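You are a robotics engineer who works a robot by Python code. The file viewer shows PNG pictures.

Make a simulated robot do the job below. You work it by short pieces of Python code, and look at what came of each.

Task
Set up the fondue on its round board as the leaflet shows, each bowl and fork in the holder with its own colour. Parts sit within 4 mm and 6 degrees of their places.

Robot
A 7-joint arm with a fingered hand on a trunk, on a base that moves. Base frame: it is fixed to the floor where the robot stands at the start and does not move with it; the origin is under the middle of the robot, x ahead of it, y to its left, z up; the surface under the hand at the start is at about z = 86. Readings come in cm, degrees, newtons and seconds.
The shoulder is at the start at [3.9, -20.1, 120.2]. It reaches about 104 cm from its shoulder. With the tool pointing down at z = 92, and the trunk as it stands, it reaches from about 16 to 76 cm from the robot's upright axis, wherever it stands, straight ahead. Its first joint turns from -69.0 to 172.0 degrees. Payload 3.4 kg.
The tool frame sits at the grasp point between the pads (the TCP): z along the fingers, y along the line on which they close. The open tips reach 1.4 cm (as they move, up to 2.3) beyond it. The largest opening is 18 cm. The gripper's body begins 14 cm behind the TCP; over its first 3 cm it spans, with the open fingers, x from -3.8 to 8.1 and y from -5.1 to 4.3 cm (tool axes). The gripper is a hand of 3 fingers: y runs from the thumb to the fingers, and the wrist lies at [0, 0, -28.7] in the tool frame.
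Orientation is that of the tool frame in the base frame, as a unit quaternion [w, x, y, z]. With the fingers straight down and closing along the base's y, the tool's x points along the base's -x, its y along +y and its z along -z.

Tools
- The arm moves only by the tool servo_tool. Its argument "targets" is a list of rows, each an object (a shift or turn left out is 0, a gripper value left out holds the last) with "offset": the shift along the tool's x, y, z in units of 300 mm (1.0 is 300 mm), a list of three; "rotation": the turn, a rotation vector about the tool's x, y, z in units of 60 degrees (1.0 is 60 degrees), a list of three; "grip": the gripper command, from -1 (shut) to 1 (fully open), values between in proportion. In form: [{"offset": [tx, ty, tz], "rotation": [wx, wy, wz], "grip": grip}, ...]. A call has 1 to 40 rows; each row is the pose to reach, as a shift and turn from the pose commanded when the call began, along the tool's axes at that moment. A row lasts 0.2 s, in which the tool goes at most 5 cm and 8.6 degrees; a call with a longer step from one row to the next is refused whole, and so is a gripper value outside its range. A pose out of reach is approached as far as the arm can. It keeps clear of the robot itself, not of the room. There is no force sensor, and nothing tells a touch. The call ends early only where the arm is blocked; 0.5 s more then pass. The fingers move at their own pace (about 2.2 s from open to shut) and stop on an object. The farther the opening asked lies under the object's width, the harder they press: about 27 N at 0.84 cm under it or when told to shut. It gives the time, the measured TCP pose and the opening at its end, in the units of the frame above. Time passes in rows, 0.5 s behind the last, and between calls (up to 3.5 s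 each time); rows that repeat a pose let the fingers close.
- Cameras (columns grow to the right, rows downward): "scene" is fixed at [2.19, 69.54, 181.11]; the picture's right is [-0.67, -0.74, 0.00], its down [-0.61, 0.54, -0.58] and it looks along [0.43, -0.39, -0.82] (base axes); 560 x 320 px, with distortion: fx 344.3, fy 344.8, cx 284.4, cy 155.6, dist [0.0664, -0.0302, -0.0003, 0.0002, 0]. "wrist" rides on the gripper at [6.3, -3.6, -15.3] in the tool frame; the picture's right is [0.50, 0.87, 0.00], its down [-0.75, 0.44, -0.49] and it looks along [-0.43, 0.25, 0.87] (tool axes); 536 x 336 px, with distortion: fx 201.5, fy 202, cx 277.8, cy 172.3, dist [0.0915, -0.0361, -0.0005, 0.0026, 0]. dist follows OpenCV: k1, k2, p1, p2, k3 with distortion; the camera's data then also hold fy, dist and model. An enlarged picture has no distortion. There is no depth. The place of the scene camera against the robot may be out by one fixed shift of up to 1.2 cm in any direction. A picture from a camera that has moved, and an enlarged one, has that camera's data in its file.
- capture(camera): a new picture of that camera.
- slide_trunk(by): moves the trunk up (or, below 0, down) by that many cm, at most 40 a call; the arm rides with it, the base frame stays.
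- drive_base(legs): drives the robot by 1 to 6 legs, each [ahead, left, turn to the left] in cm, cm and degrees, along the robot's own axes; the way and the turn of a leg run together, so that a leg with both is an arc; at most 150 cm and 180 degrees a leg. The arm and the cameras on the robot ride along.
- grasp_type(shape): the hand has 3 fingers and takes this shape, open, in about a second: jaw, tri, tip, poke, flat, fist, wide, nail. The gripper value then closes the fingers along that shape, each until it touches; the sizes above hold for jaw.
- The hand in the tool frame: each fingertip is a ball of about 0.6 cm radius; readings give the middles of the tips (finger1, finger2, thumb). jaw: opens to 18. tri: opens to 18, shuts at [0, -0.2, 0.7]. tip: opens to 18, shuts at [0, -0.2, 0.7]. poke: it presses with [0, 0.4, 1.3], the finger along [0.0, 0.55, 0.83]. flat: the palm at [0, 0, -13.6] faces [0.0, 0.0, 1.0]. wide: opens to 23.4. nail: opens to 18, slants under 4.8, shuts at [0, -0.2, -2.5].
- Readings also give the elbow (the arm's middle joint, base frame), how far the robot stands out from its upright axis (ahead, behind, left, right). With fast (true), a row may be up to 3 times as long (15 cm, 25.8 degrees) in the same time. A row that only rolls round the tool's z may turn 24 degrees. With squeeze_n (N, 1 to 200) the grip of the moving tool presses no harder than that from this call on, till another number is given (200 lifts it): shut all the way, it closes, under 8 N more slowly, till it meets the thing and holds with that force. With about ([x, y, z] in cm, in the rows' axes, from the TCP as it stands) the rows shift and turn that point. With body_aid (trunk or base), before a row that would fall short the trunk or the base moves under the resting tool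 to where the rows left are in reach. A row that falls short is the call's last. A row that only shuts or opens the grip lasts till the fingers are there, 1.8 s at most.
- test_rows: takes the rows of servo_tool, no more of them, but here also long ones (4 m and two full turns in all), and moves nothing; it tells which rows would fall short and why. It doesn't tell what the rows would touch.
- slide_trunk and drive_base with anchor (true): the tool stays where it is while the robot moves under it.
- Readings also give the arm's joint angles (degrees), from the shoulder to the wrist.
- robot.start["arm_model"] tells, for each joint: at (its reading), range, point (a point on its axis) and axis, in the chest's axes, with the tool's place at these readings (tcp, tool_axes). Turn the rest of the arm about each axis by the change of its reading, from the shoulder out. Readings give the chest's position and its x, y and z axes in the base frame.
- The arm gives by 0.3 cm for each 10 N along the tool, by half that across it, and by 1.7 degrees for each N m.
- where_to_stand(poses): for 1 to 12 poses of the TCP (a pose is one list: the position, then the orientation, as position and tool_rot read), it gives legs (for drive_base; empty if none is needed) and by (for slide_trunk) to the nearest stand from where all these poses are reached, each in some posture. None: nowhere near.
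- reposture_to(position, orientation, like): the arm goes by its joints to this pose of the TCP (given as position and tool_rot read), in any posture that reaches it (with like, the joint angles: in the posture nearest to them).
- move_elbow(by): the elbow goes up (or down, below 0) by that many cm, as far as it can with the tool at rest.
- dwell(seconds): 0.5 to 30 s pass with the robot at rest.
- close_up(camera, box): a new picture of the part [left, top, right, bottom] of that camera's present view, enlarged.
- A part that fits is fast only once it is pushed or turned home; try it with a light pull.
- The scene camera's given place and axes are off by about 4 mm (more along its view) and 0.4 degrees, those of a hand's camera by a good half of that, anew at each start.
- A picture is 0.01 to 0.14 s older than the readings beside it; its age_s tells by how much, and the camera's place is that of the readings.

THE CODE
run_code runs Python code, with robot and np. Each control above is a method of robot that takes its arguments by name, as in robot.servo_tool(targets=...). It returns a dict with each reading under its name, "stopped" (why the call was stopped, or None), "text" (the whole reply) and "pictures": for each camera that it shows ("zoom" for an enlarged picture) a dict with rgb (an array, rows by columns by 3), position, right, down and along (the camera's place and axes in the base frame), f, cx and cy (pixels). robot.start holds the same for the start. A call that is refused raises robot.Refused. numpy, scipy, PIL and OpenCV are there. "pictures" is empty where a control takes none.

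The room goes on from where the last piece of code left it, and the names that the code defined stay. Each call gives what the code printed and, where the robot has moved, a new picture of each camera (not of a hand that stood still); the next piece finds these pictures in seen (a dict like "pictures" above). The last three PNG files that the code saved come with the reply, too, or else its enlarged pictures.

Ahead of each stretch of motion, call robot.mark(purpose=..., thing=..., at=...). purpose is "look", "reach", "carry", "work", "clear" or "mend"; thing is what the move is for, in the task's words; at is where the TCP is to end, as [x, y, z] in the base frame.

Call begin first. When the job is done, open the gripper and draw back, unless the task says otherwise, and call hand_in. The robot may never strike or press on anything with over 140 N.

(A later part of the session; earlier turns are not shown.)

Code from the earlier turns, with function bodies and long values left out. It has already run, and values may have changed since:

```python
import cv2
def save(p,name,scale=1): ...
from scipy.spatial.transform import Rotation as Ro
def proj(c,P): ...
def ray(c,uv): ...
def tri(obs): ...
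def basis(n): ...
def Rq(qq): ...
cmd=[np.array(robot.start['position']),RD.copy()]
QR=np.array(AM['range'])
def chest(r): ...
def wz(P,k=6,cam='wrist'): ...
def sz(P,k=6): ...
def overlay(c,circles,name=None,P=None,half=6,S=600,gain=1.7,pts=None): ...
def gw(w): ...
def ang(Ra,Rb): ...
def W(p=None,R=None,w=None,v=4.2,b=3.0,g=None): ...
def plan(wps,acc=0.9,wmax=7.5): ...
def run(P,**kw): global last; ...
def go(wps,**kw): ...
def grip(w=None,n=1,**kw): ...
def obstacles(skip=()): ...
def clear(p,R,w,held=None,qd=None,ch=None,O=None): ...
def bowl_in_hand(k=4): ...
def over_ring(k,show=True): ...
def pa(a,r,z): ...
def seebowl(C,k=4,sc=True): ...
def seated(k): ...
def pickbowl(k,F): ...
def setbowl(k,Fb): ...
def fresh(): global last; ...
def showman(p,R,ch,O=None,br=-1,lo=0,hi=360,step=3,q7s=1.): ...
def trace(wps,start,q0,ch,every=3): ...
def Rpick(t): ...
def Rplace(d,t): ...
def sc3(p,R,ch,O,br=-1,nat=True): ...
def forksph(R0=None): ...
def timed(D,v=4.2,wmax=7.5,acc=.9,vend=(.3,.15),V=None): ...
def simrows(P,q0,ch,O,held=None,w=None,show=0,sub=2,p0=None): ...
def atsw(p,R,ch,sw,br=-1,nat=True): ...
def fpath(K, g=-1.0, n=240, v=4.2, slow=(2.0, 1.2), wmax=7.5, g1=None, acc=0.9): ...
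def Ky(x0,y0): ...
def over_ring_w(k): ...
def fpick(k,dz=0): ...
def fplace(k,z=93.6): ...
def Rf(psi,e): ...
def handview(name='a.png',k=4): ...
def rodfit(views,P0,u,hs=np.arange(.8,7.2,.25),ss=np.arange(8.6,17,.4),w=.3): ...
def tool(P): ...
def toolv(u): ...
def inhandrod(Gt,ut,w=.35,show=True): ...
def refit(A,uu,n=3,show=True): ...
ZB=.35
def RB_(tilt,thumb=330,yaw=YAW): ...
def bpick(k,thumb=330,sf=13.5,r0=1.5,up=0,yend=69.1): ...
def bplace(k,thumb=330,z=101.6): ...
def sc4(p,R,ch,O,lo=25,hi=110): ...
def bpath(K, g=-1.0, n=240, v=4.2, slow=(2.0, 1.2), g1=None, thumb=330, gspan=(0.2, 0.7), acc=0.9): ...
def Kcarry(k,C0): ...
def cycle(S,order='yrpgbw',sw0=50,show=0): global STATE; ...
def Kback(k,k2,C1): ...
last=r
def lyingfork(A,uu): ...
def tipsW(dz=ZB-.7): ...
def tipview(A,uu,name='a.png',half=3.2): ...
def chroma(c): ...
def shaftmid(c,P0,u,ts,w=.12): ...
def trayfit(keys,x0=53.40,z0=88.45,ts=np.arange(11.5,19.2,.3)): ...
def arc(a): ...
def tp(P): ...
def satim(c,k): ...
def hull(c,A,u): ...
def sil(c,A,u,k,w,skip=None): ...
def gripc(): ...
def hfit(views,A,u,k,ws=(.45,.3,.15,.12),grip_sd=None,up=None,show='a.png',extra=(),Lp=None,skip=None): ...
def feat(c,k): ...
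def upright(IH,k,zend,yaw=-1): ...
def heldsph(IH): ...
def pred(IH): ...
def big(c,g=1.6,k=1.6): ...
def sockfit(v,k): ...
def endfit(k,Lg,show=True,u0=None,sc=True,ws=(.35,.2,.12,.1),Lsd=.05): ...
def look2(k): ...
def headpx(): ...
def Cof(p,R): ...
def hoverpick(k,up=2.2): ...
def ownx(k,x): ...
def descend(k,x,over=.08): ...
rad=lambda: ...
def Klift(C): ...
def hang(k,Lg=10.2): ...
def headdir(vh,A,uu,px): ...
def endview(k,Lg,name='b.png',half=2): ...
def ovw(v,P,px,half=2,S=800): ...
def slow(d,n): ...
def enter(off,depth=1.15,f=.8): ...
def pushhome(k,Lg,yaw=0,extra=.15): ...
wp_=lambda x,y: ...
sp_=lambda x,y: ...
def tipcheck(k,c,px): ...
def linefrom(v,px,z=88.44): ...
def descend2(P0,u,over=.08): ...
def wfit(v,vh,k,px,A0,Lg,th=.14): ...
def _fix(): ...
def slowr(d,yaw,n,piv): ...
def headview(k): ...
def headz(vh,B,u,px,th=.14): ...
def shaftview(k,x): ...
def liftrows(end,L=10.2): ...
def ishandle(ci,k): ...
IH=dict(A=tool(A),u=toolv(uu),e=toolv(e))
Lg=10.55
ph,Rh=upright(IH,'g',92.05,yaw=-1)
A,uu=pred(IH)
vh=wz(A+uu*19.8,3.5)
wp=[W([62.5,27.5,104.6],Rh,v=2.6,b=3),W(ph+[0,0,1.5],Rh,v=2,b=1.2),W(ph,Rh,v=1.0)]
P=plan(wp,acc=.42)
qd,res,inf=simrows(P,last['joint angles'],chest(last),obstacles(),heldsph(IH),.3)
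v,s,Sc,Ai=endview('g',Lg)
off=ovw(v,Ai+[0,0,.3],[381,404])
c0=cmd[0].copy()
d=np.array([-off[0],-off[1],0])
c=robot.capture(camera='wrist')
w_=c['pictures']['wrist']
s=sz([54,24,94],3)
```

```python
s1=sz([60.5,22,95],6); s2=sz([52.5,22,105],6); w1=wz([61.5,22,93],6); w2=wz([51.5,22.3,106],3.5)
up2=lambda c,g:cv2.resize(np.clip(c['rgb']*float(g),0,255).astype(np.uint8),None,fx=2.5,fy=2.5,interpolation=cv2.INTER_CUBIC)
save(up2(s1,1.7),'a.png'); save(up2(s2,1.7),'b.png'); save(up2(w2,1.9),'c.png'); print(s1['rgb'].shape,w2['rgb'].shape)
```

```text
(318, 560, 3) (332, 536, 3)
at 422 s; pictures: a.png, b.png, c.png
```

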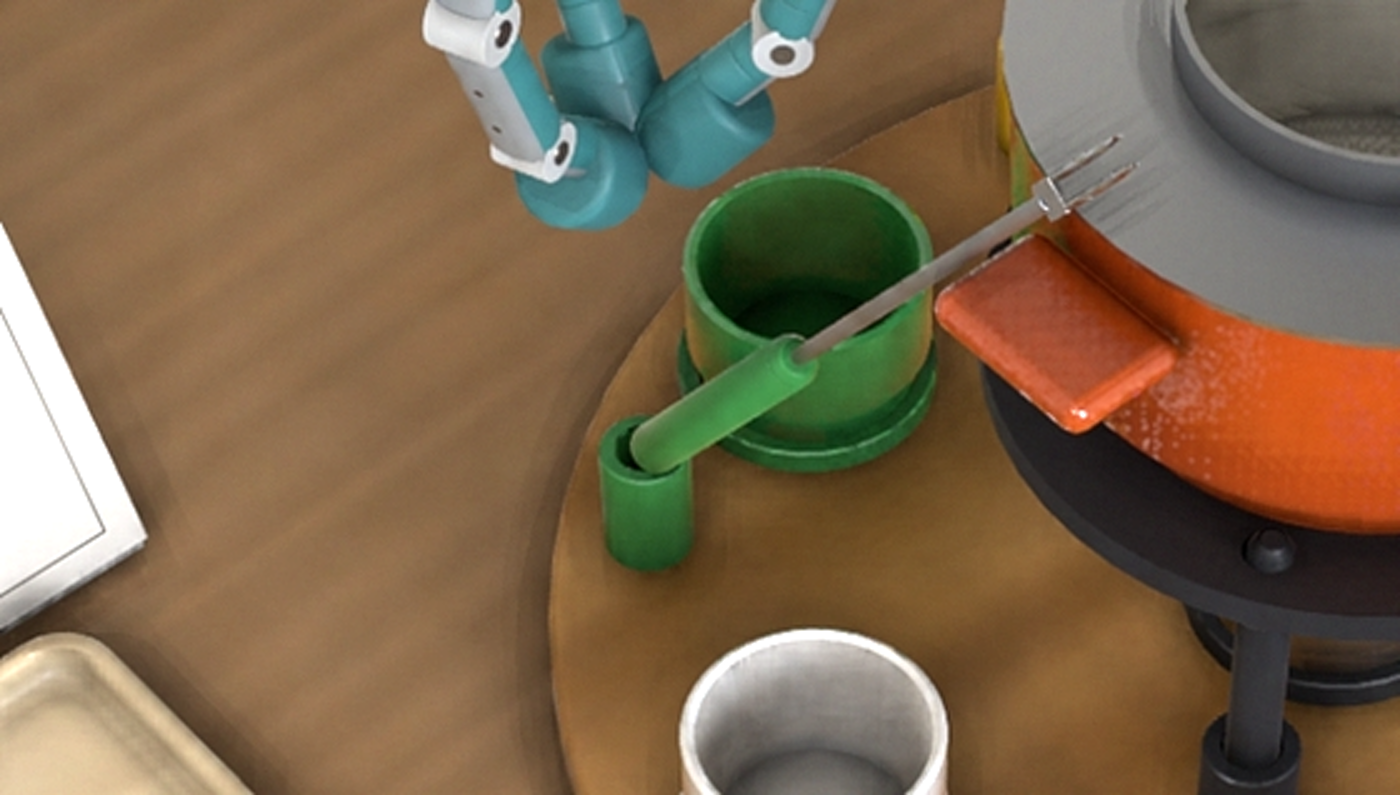

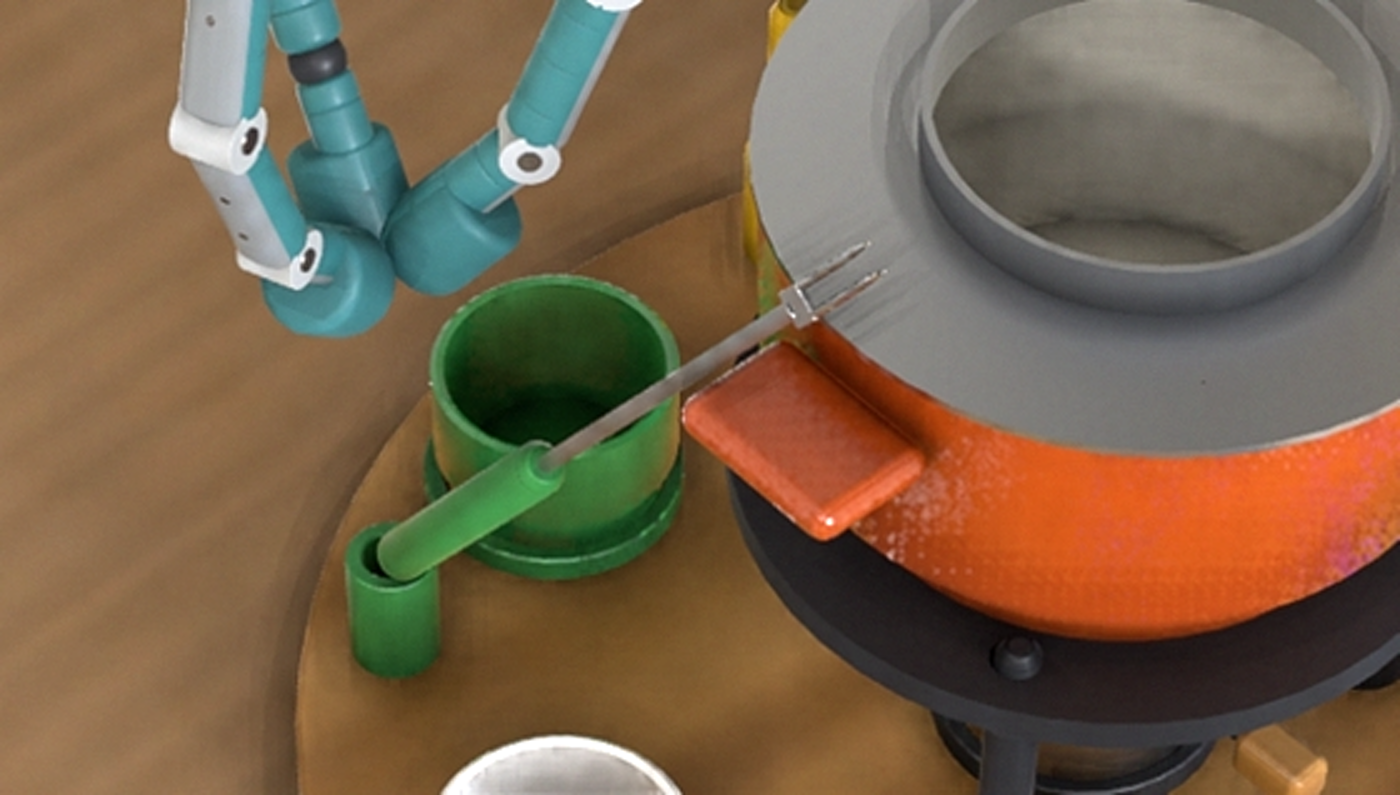

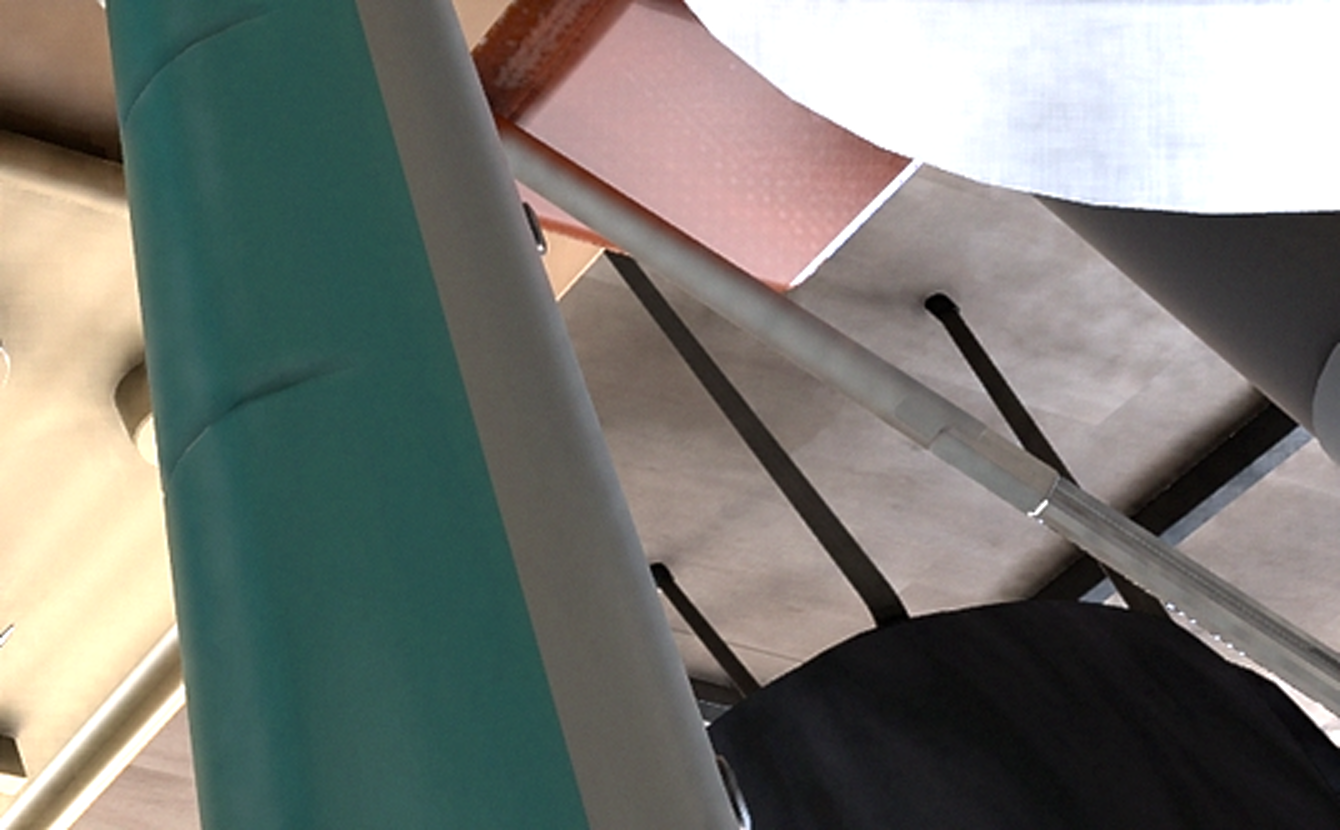

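```python
f25=lambda p:(np.array(p,float)+.5)/2.5-.5
H,res=tri([(s1,f25([1058,195])),(w2,f25([1050,493]))]); print('head top',H,res)
def planeN(c,pa,pb):
    n=np.cross(ray(c,f25(pa)),ray(c,f25(pb))); return n/np.linalg.norm(n)
n1=planeN(s1,[803,354],[1035,209]); n2=planeN(w2,[520,152],[920,413]); ug=np.cross(n1,n2); ug/=np.linalg.norm(ug); ug*=np.sign(ug[2]); print(ug,'angle between planes',np.degrees(np.arccos(abs(n1@n2))))
Ag=H-ug*20; print('end',Ag,'tilt',np.degrees(np.arccos(ug[2])),'toward',np.degrees(np.arctan2(ug[1],ug[0])))
Ag2,ug2=hfit([s1,w1],Ag,ug,'g',ws=(.3,.2,.12),up=(ug,.01))
for s_ in (14,15,16,17,18,20,22.8): print(s_,Ag+ug*s_,Ag2+ug2*s_)
print('corner',tri([(s1,f25([940,303])),(w2,f25([505,190]))]), tri([(s1,f25([1080,418])),(w2,f25([785,290]))]))
```

```text
head top [ 50.97  20.74 107.96] [np.float64(0.00507872789416965), np.float64(0.005078727894163563)]
[-0.57 -0.06  0.82] angle between planes 71.31684011033376
end [62.4  22.02 91.59] tilt 35.088611086708475 toward -173.57745671325088
end [62.25 22.14 91.8 ] tilt deg [-32.57  -3.51] pts [107, 34] med 0.011 
14 [ 54.4   21.12 103.05] [ 54.3   21.28 103.28]
15 [ 53.83  21.06 103.86] [ 53.73  21.22 104.1 ]
16 [ 53.26  20.99 104.68] [ 53.16  21.16 104.92]
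17 [ 52.69  20.93 105.5 ] [ 52.59  21.1  105.74]
18 [ 52.12  20.86 106.32] [ 52.02  21.04 106.57]
20 [ 50.97  20.74 107.96] [ 50.89  20.92 108.21]
22.8 [ 49.37  20.56 110.25] [ 49.29  20.75 110.5 ]
corner (array([ 52.81,  21.82, 104.25]), [np.float64(0.1902737486796103), np.float64(0.19027374867962113)]) (array([ 48.98,  21.96, 104.07]), [np.float64(0.07567475475783562), np.float64(0.07567475475783983)])
at 422 s; pictures: a.png
```

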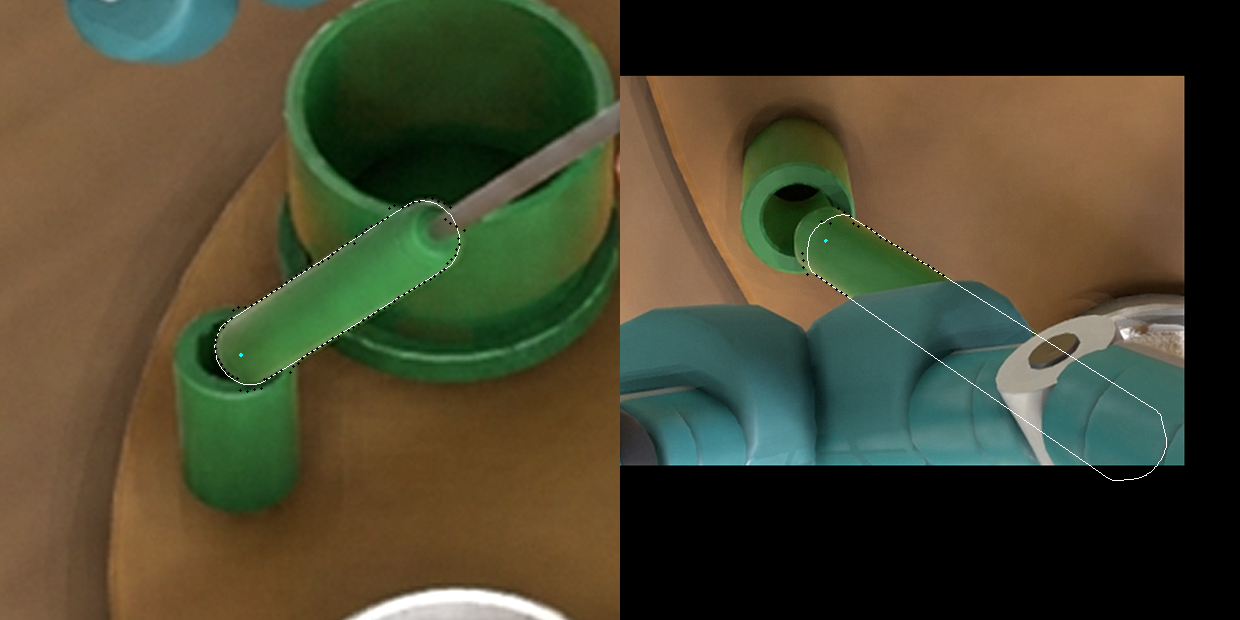

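```python
AG=Ag.copy(); UG=ug.copy()
def d_seg(Pn,a,b,r):
    d=b-a; t=np.clip((Pn-a)@d/(d@d),0,1); return np.linalg.norm(Pn-a-t[:,None]*d,axis=1)-r
def obsG():
    O=obstacles(); O['gshaft']=lambda Pn:np.minimum(d_seg(Pn,AG+UG*8,AG+UG*19.3,.19),d_seg(Pn,AG+UG*19.5,AG+UG*22.6,.45)); O['ghandle']=lambda Pn:d_seg(Pn,AG+UG*.5,AG+UG*7.5,.6); return O
def gpose(s_,th,psi,gap=-30,back=0):
    e1=np.array([0,0,1.])-UG*UG[2]; e1/=np.linalg.norm(e1); e2=np.cross(UG,e1); e2*=np.sign(e2[1])
    d=e1*np.cos(np.radians(psi))+e2*np.sin(np.radians(psi)); w=UG*np.cos(np.radians(th))+d*np.sin(np.radians(th)); z=-w
    g=UG-w*(UG@w); g/=np.linalg.norm(g); h=np.cross(z,g); a=np.radians(gap)
    R=np.array([g*np.cos(a)-h*np.sin(a),g*np.sin(a)+h*np.cos(a),z]).T
    return AG+UG*s_-z*ZB+d*back,R
O=obsG(); Op={k_:O[k_] for k_ in('pot','collar','handles','stand','wbowl','gbowl')}
for s_ in(9.7,10.3):
  for th in(25,30,35,40,45):
    o=[]
    for psi in(10,25,40,55,70,85):
        p,R=gpose(s_,th,psi); r=clear(p,R,2.0,O=Op); kk=min(r,key=lambda k_:r[k_][0]); o.append('%5.1f %-12s'%(r[kk][0],kk[:4]+'/'+r[kk][1]))
    print(s_,th,' '.join(o))
```

```text
9.7 25  -2.0 pot/mid       -1.3 pot/mid       -0.4 pot/mid        0.5 hand/mid      -0.3 hand/mid      -0.5 hand/mid    
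9.7 30  -1.7 pot/mid       -0.9 pot/mid        0.1 pot/mid        0.9 hand/mid       0.3 hand/mid      -0.4 hand/mid    
9.7 35  -1.4 pot/mid       -0.4 pot/mid        0.6 pot/pad        1.1 pot/pad        0.7 hand/mid      -0.0 hand/mid    
9.7 40  -1.0 pot/mid        0.0 pot/mid        0.6 pot/pad        1.2 pot/pad        1.0 pot/pad        0.4 pot/pad     
9.7 45  -0.6 pot/mid        0.2 pot/pad        0.7 pot/pad        1.2 pot/pad        1.0 pot/pad        0.5 pot/pad     
10.3 25  -1.9 pot/mid       -1.2 pot/mid       -0.4 pot/mid        0.3 hand/mid      -0.5 hand/mid      -0.4 hand/mid    
10.3 30  -1.6 pot/mid       -0.9 pot/mid       -0.0 pot/mid        0.6 hand/mid      -0.0 hand/mid      -0.4 hand/mid    
10.3 35  -1.4 pot/mid       -0.6 pot/mid        0.3 pot/pad        0.9 pot/pad        0.4 hand/mid      -0.2 hand/mid    
10.3 40  -1.1 pot/mid       -0.2 pot/mid        0.4 pot/pad        0.9 pot/pad        0.8 hand/mid       0.2 hand/mid    
10.3 45  -0.8 pot/mid       -0.0 pot/pad        0.5 pot/pad        1.0 pot/pad        0.9 pot/pad        0.4 pot/pad
at 422 s; pictures: none, as the robot has not moved
```

```python
sg,thg,psg=9.7,33,57
pg_,Rg=gpose(sg,thg,psg); pb,_=gpose(sg,thg,psg,back=2.6); pb2,_=gpose(sg,thg,psg,back=5.5); print(pg_,pb,pb2,Rg[:,2],ang(Rg,cmd[1]),cmd[0])
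gdir=Rg@[.866,-.5,0]; print(gdir,np.degrees(np.arctan2(gdir[1],gdir[0])))
Rmid=Ro.from_rotvec(Ro.from_matrix(Rg@cmd[1].T).as_rotvec()*.75).as_matrix()@cmd[1]
wp=[W(pb2+[1.2,0,.3],Rmid,w=2.0,v=4,b=2.0),W(pb+(pb2-pb)*.4,Rg,v=2.5,b=.8),W(pb,Rg,v=1.2)]
P=plan(wp); _=simrows(P,last['joint angles'],chest(last),O,show=1); print(tp(P))
_=simrows([(pb+(pg_-pb)*t,Rg,gw(2.0)) for t in np.linspace(0,1,8)],_[0],chest(last),O,show=1); print(QR)
```

```text
[56.76 21.55 99.83] [ 57.66  23.84 100.64] [ 58.67  26.4  101.55] [ 0.29 -0.43 -0.86] 62.9287593970843 [ 63.19  21.46 101.23]
[-0.6  -0.78  0.18] -127.89574886067867
    0 [ 63.  22. 101.] z [-0.  0. -1.] x [-0.2 -1.   0. ] [  73   24  -79   64   76  -87 -122] sw 76 E [ 32.   3. 133.] pot/mid 2.7, ghandle/pad 3.4 
    1 [ 63.  22. 101.] z [ 0. -0. -1.] x [-0.2 -1.   0. ] [  73   25  -80   67   74  -87 -118] sw 76 E [ 32.   2. 133.] pot/mid 2.6, ghandle/pad 3.2 
    2 [ 63.  22. 101.] z [ 0. -0. -1.] x [-0.3 -1.   0. ] [  72   26  -80   70   72  -87 -112] sw 76 E [ 32.   2. 133.] pot/mid 2.7, ghandle/pad 2.8 
    3 [ 62.  23. 101.] z [ 0.1 -0.1 -1. ] x [-0.4 -0.9  0. ] [  72   26  -81   74   69  -87 -103] sw 76 E [ 31.   1. 132.] ghandle/pad 2.5, gshaft/pad 2.8 
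    4 [ 62.  24. 101.] z [ 0.1 -0.1 -1. ] x [-0.5 -0.9  0. ] [ 71  26 -82  78  65 -88 -94] sw 76 E [ 31.   1. 132.] ghandle/pad 2.3, gshaft/pad 2.4 
    5 [ 61.  24. 102.] z [ 0.2 -0.1 -1. ] x [-0.6 -0.8  0. ] [ 71  26 -83  81  61 -89 -84] sw 76 E [ 31.   2. 132.] gshaft/pad 2.2, ghandle/pad 2.3 
    6 [ 61.  25. 102.] z [ 0.2 -0.2 -1. ] x [-0.6 -0.8  0. ] [ 70  25 -84  83  57 -91 -76] sw 76 E [ 31.   2. 131.] gshaft/pad 2.3, ghandle/pad 2.5 
    7 [ 60.  26. 102.] z [ 0.2 -0.2 -0.9] x [-0.7 -0.7  0. ] [ 70  23 -85  84  54 -93 -69] sw 75 E [ 31.   3. 131.] gshaft/pad 2.7, ghandle/pad 2.9 
    8 [ 60.  26. 102.] z [ 0.2 -0.3 -0.9] x [-0.7 -0.7 -0. ] [ 70  22 -85  84  52 -95 -64] sw 75 E [ 31.   4. 130.] gshaft/pad 3.0, ghandle/pad 3.3 
    9 [ 60.  26. 102.] z [ 0.3 -0.3 -0.9] x [-0.8 -0.6 -0. ] [ 69  21 -86  84  51 -96 -60] sw 75 E [ 31.   5. 130.] gshaft/pad 3.2, ghandle/pad 3.5 
    10 [ 60.  26. 102.] z [ 0.3 -0.3 -0.9] x [-0.8 -0.6 -0. ] [ 69  21 -86  84  49 -97 -56] sw 75 E [ 31.   5. 130.] gshaft/pad 3.0, ghandle/pad 3.4 
    11 [ 59.  26. 101.] z [ 0.3 -0.4 -0.9] x [-0.8 -0.6 -0. ] [ 68  21 -86  85  48 -99 -52] sw 75 E [ 31.   5. 129.] gshaft/pad 2.7, ghandle/pad 3.1 
    12 [ 59.  25. 101.] z [ 0.3 -0.4 -0.9] x [-0.9 -0.5 -0.1] [  68   20  -87   85   46 -101  -47] sw 74 E [ 31.   5. 129.] gshaft/pad 2.4, ghandle/pad 2.9 
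    13 [ 58.  25. 101.] z [ 0.3 -0.4 -0.9] x [-0.9 -0.5 -0.1] [  67   20  -87   85   45 -102  -44] sw 74 E [ 31.   6. 129.] gshaft/pad 2.2, ghandle/pad 2.7 
    14 [ 58.  24. 101.] z [ 0.3 -0.4 -0.9] x [-0.9 -0.4 -0.1] [  66   20  -88   86   44 -103  -42] sw 74 E [ 31.   5. 128.] gshaft/pad 1.6, ghandle/dist 2.3 
    15 [ 58.  24. 101.] z [ 0.3 -0.4 -0.9] x [-0.9 -0.4 -0.1] [  66   21  -88   87   44 -103  -42] sw 74 E [ 31.   5. 128.] gshaft/pad 1.3, ghandle/dist 2.0 
16 rows; gshaft/pad@15 1.3, ghandle/dist@15 2.0, pot/mid@1 2.6, handles/mid@15 2.6, stand/pad@15 4.9, collar/prox@2 5.3 | fails 0 margin 12 body 25 maxstep 10 q [  66   21  -88   87   44 -103  -42] sw 74
every row is in reach
    0 [ 58.  24. 101.] z [ 0.3 -0.4 -0.9] x [-0.9 -0.4 -0.1] [  66   21  -88   87   44 -103  -42] sw 74 E [ 31.   5. 128.] gshaft/pad 1.3, ghandle/dist 2.0 
    1 [ 58.  24. 101.] z [ 0.3 -0.4 -0.9] x [-0.9 -0.4 -0.1] [  66   22  -88   87   44 -103  -42] sw 74 E [ 31.   4. 128.] gshaft/pad 1.1, ghandle/dist 1.8 
    2 [ 57.  23. 100.] z [ 0.3 -0.4 -0.9] x [-0.9 -0.4 -0.1] [  66   22  -88   88   44 -103  -42] sw 74 E [ 31.   4. 128.] gshaft/dist 0.9, ghandle/dist 1.7 
    3 [ 57.  23. 100.] z [ 0.3 -0.4 -0.9] x [-0.9 -0.4 -0.1] [  66   23  -88   89   44 -102  -42] sw 75 E [ 30.   4. 128.] gshaft/dist 0.7, ghandle/dist 1.6 
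    4 [ 57.  23. 100.] z [ 0.3 -0.4 -0.9] x [-0.9 -0.4 -0.1] [  66   23  -88   89   44 -102  -42] sw 75 E [ 30.   3. 128.] gshaft/dist 0.6, ghandle/dist 1.3 
    5 [ 57.  22. 100.] z [ 0.3 -0.4 -0.9] x [-0.9 -0.4 -0.1] [  65   24  -88   90   43 -102  -42] sw 75 E [ 30.   3. 128.] gshaft/dist 0.6, ghandle/dist 0.9 
    6 [ 57.  22. 100.] z [ 0.3 -0.4 -0.9] x [-0.9 -0.4 -0.1] [  65   24  -88   90   43 -102  -42] sw 75 E [ 30.   3. 128.] ghandle/dist 0.6, gshaft/dist 0.7 
    7 [ 57.  22. 100.] z [ 0.3 -0.4 -0.9] x [-0.9 -0.4 -0.1] [  65   25  -88   91   43 -102  -42] sw 75 E [ 30.   2. 128.] ghandle/dist 0.3, gshaft/dist 0.3 
8 rows; ghandle/dist@7 0.3, gshaft/dist@7 0.3, handles/mid@7 1.0, pot/pad@7 1.2, stand/pad@7 2.4, collar/mid@7 4.9 | fails 0 margin 12 body 25 maxstep 1 q [  65   25  -88   91   43 -102  -42] sw 75
[[ -66.  170.]
 [ -23.  147.]
 [-147.  147.]
 [   2.  144.]
 [-164.  164.]
 [-115.  115.]
 [-172.  172.]]
at 422 s; pictures: scene, wrist
```

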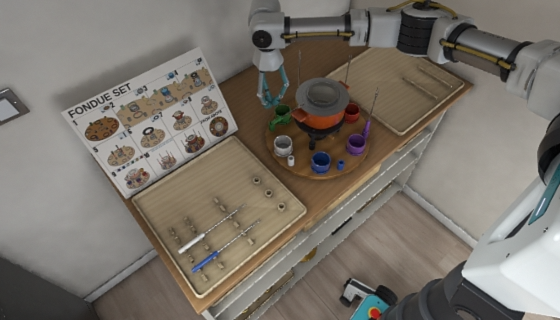

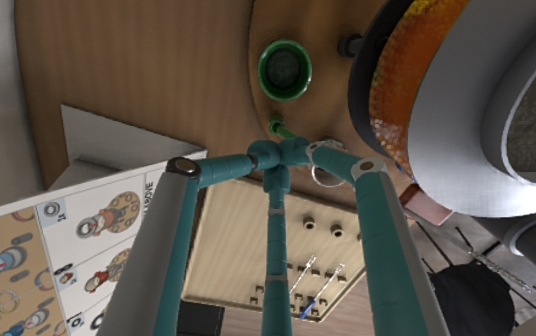

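```python
sg=9.9; pg_,Rg=gpose(sg,thg,psg); pb,_=gpose(sg,thg,psg,back=2.6); pb2,_=gpose(sg,thg,psg,back=5.5)
wp=[W(pb2+[1.2,0,.3],Rmid,w=2.0,v=4,b=2.0),W(pb+(pb2-pb)*.4,Rg,v=2.5,b=.8),W(pb,Rg,v=1.2)]
P=plan(wp); qd,res,inf=simrows(P,last['joint angles'],chest(last),O); assert min(a[0] for a in res.values())>1.0
robot.mark(purpose='mend',thing='green fork',at=[float(a) for a in pg_])
run(P)
def gview(A,u,s_=10,half=4.5,name='a.png'):
    T=tipsW(); Pm=A+u*s_; v=wz(Pm,4); s=sz(Pm,6)
    save(np.hstack([overlay(c,[(t,.6,c['along']) for t in T],P=Pm,half=half,S=800,gain=1.8,pts=[A+u*t for t in np.arange(0,20,.5)]) for c in (v,s)]),name); return v,s,Pm
v,s,Pm=gview(AG,UG)
```

```text
16 rows; gshaft/pad@15 1.3, ghandle/dist@15 2.2, handles/mid@15 2.6, pot/mid@1 2.6, stand/pad@15 4.9, collar/prox@2 5.3 | fails 0 margin 12 body 25 maxstep 10 q [  66   21  -88   87   44 -103  -42] sw 74
t 425.4 stop None p [ 57.6   23.83 100.82] open 2.17 q [  66   22  -88   88   44 -103  -42] elbow [ 31.   4. 128.] base [-8.92, 31.45, 7.0]
   err [ 0.05 -0.    0.02] rot err [0.19 0.02 0.08] swivel 74 trunk 0.5
at 425 s; pictures: scene, wrist, a.png
```

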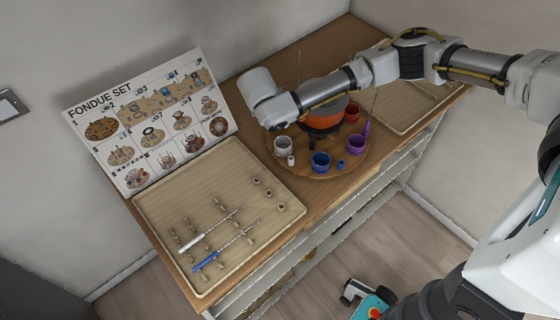

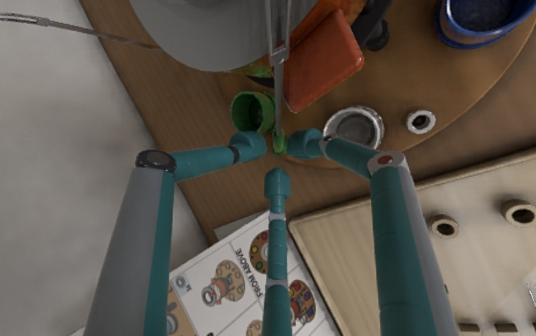

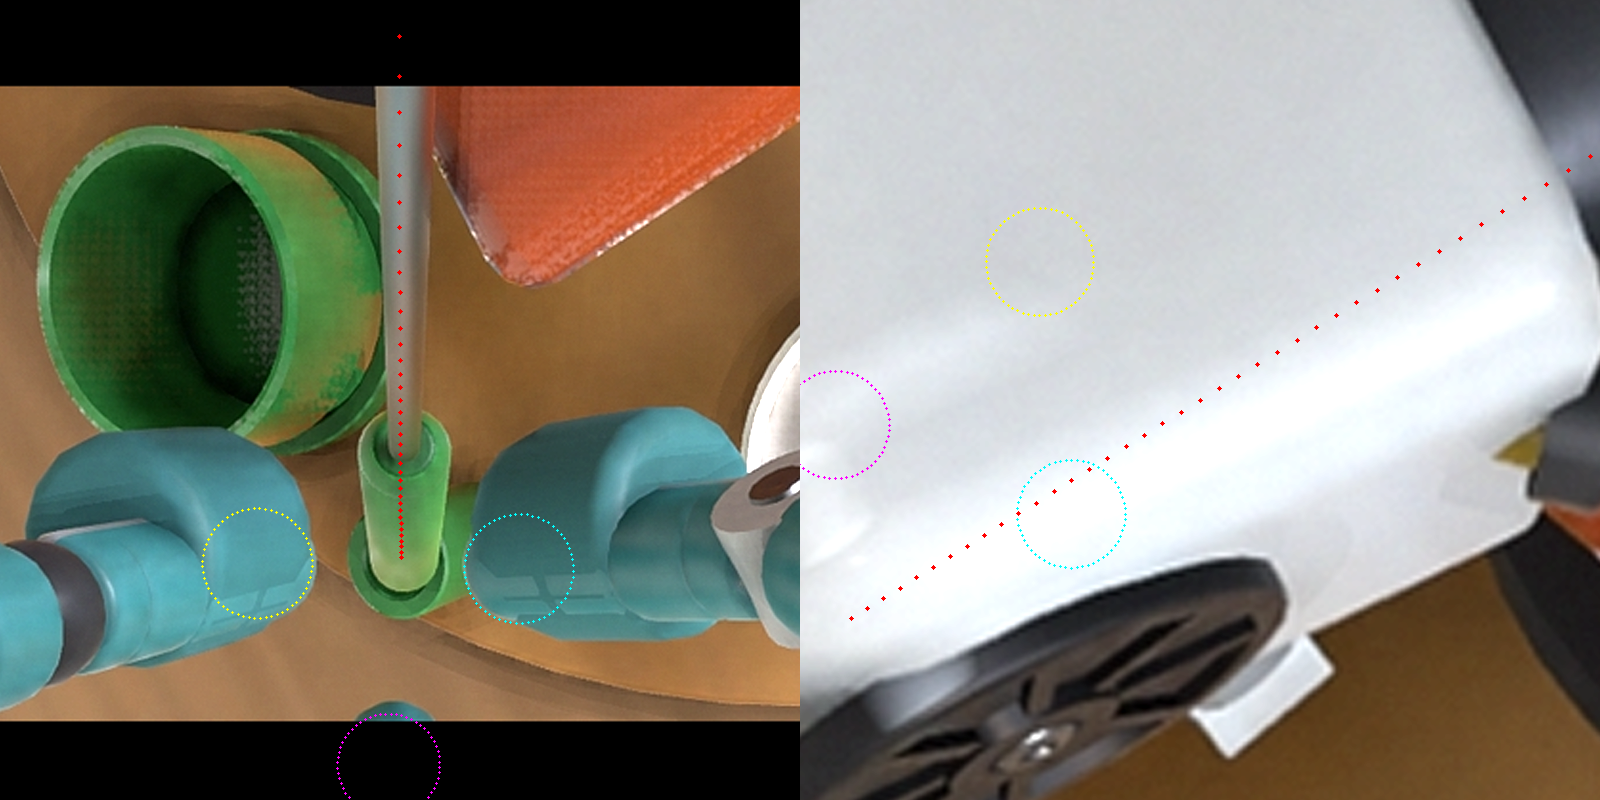

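```python
va=wz(AG+UG*6,6); vb=wz(AG+UG*18.5,3)
def dots(c,A,u,ss,g=1.8,k_=2.5):
    im=cv2.resize(np.clip(c['rgb']*float(g),0,255).astype(np.uint8),None,fx=k_,fy=k_,interpolation=cv2.INTER_CUBIC)
    for s_,r_ in ss:
        e1,e2,_=basis(u)
        for a in np.linspace(0,2*np.pi,40,endpoint=False):
            q=(proj(c,A+u*s_+r_*(e1*np.cos(a)+e2*np.sin(a)))+.5)*k_-.5; cv2.circle(im,(int(round(q[0])),int(round(q[1]))),1,(255,0,0),-1)
    return im
save(dots(va,AG,UG,[(.3,.6),(7.7,.6),(8,.2)]),'a.png'); save(dots(vb,AG,UG,[(19.3,.2),(20,.38),(16,.2)]),'b.png')
```

```text
at 425 s; pictures: a.png, b.png
```

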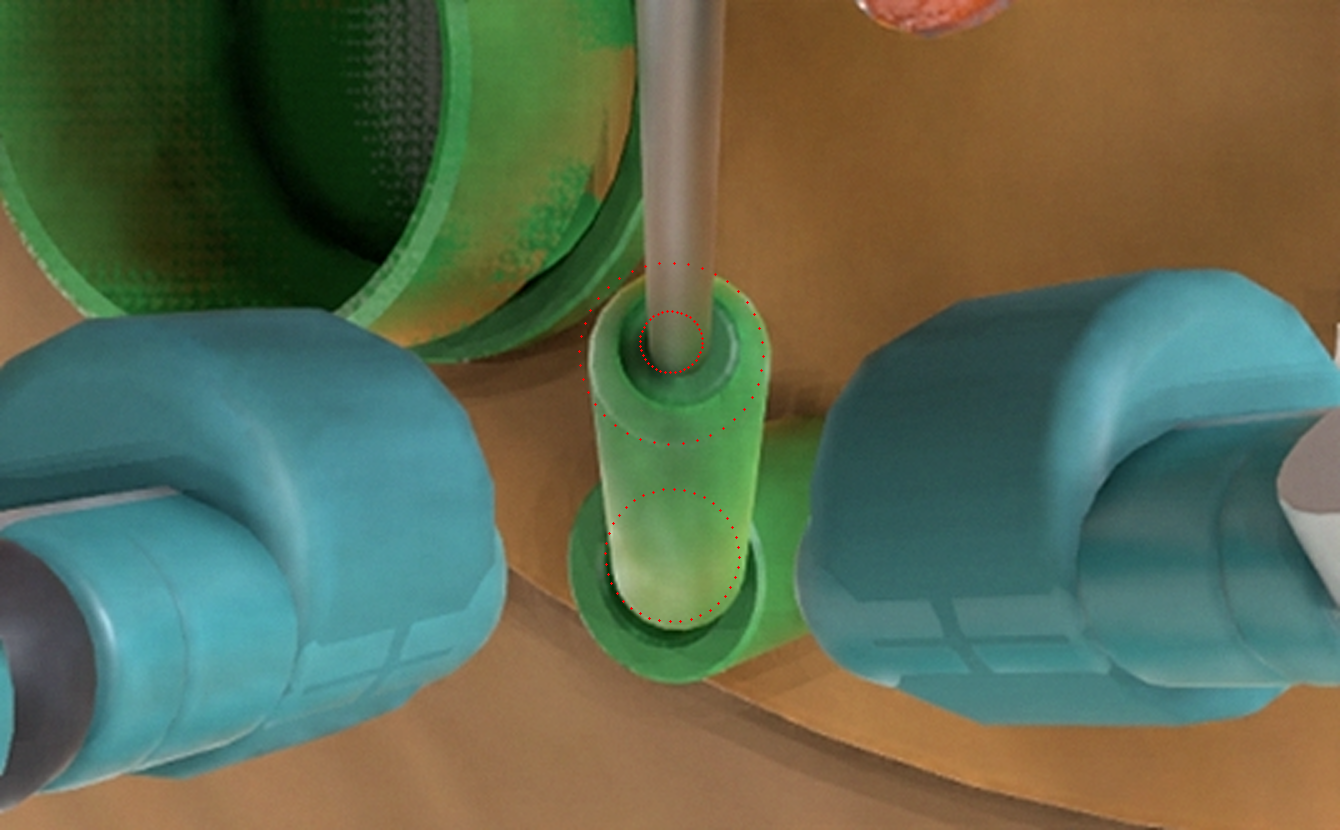

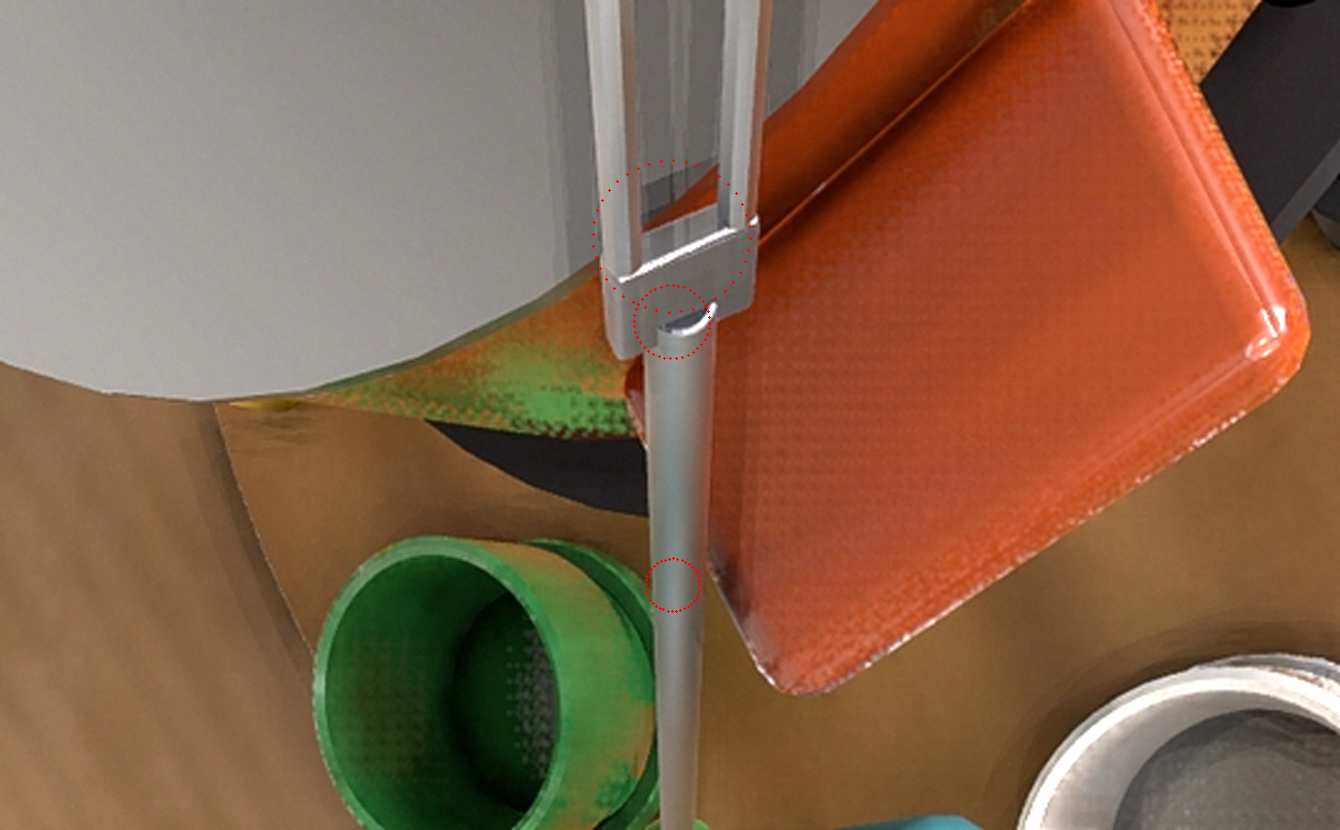

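```python
R=Rq(last['tool_rot']); hdir=R@[.5,.866,0]; gdir=R@[.866,-.5,0]
AG2=AG+va['right']*.05+va['down']*.02
T=np.array(last['fingertips']); print(T,T.mean(0),'lat',T@[.5,.866,0],'rad',rad())
Sp=AG2+UG*sg; print('shaft in tool',tool(Sp),'lat',tool(Sp)@[.5,.866,0],'cam',tool(va['position']),toolv(va['right']))
print('shift',Sp-Cof(np.array(last['position']),R),pg_-pb)
```

```text
[[ 1.34  0.78  0.73]
 [-1.51  0.75  0.65]
 [-0.02 -1.75  0.69]] [-0.06 -0.07  0.69] lat [ 1.35 -0.11 -1.53] rad [1.55, 1.69, 1.75]
shaft in tool [ 1.95 -1.02  1.75] lat 0.09313613536035387 cam [  6.56  -3.69 -15.39] [0.5  0.87 0.  ]
shift [-0.99 -2.26 -0.85] [-0.91 -2.3  -0.81]
at 425 s; pictures: none, as the robot has not moved
```

```python
sh=Sp-Cof(np.array(last['position']),R); c0=cmd[0].copy()
go([W(c0+sh*.4+hdir*.05,v=.9,b=.4),W(c0+sh,v=.8)])
va=wz(AG2+UG*9,6); im=dots(va,AG2,UG,[(.3,.6),(7.7,.6),(8,.2),(sg,.2)]); 
for t in tipsW(): q=(proj(va,t)+.5)*2.5-.5; cv2.circle(im,(int(q[0]),int(q[1])),int(.6*va['f']/((t-va['position'])@va['along'])*2.5),(255,255,0),1)
q=(proj(va,Cof(np.array(last['position']),Rq(last['tool_rot'])))+.5)*2.5-.5; cv2.drawMarker(im,(int(q[0]),int(q[1])),(0,255,255),0,20,1); save(im,'a.png'); print(tool(AG2+UG*sg),rad())
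```

```text
t 426.5 stop None p [56.56 21.67 99.89] open 2.17 q [  65   25  -88   92   43 -103  -41] elbow [ 30.   2. 128.] base [-8.92, 31.46, 7.0]
   err [ 0.    0.1  -0.07] rot err [ 0.25 -0.22  0.03] swivel 75 trunk 0.5
[-0.01 -0.13  0.34] [1.55, 1.69, 1.75]
at 426 s; pictures: scene, wrist, a.png
```

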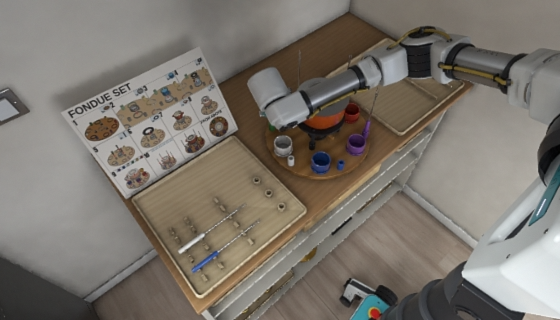

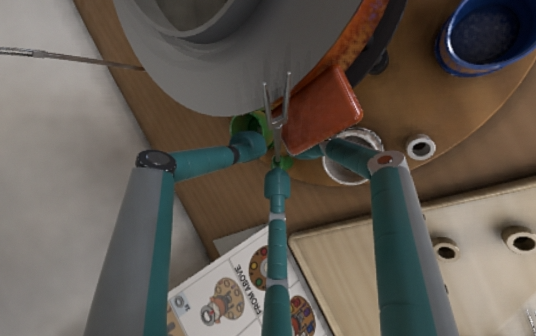

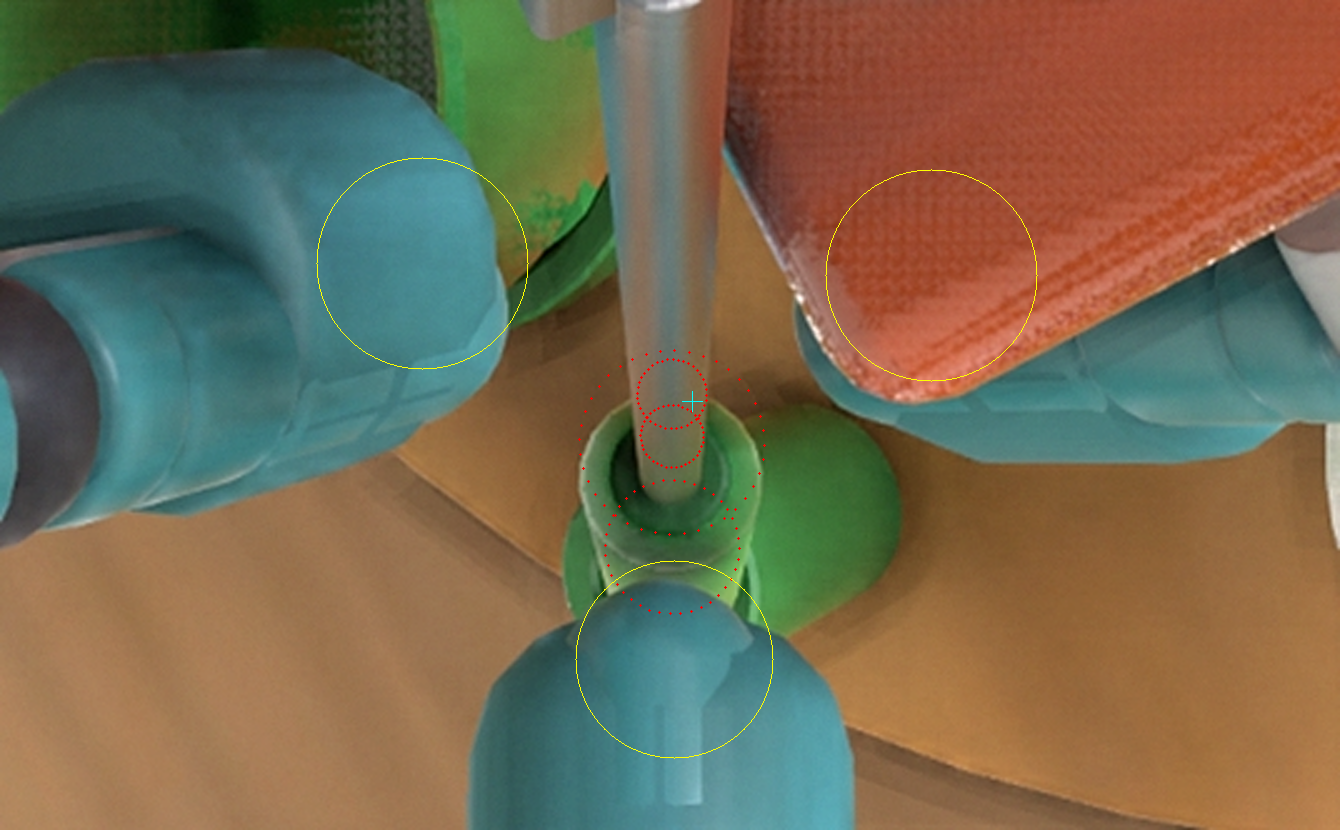

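```python
r=grip(squeeze_n=3); print(rad())
va=wz(AG2+UG*9,6); vb=wz(AG2+UG*17,2.5); save(dots(va,AG2,UG,[(8,.2)]),'a.png'); save(dots(vb,AG2,UG,[(20,.38),(16,.2)]),'b.png')
```

```text
t 427.9 stop None p [ 56.67  21.71 100.03] open 0.44 q [  65   25  -88   92   43 -103  -41] elbow [ 30.   2. 128.] base [-8.92, 31.46, 7.0]
   err [0.11 0.14 0.07] rot err [ 0.22 -0.08  0.11] swivel 75 trunk 0.5
   tips [[0.61, 0.43, 0.75], [-0.58, 0.3, 0.7], [-0.01, -0.75, 0.71]]
[0.75, 0.65, 0.75]
at 428 s; pictures: scene, wrist, a.png, b.png
```

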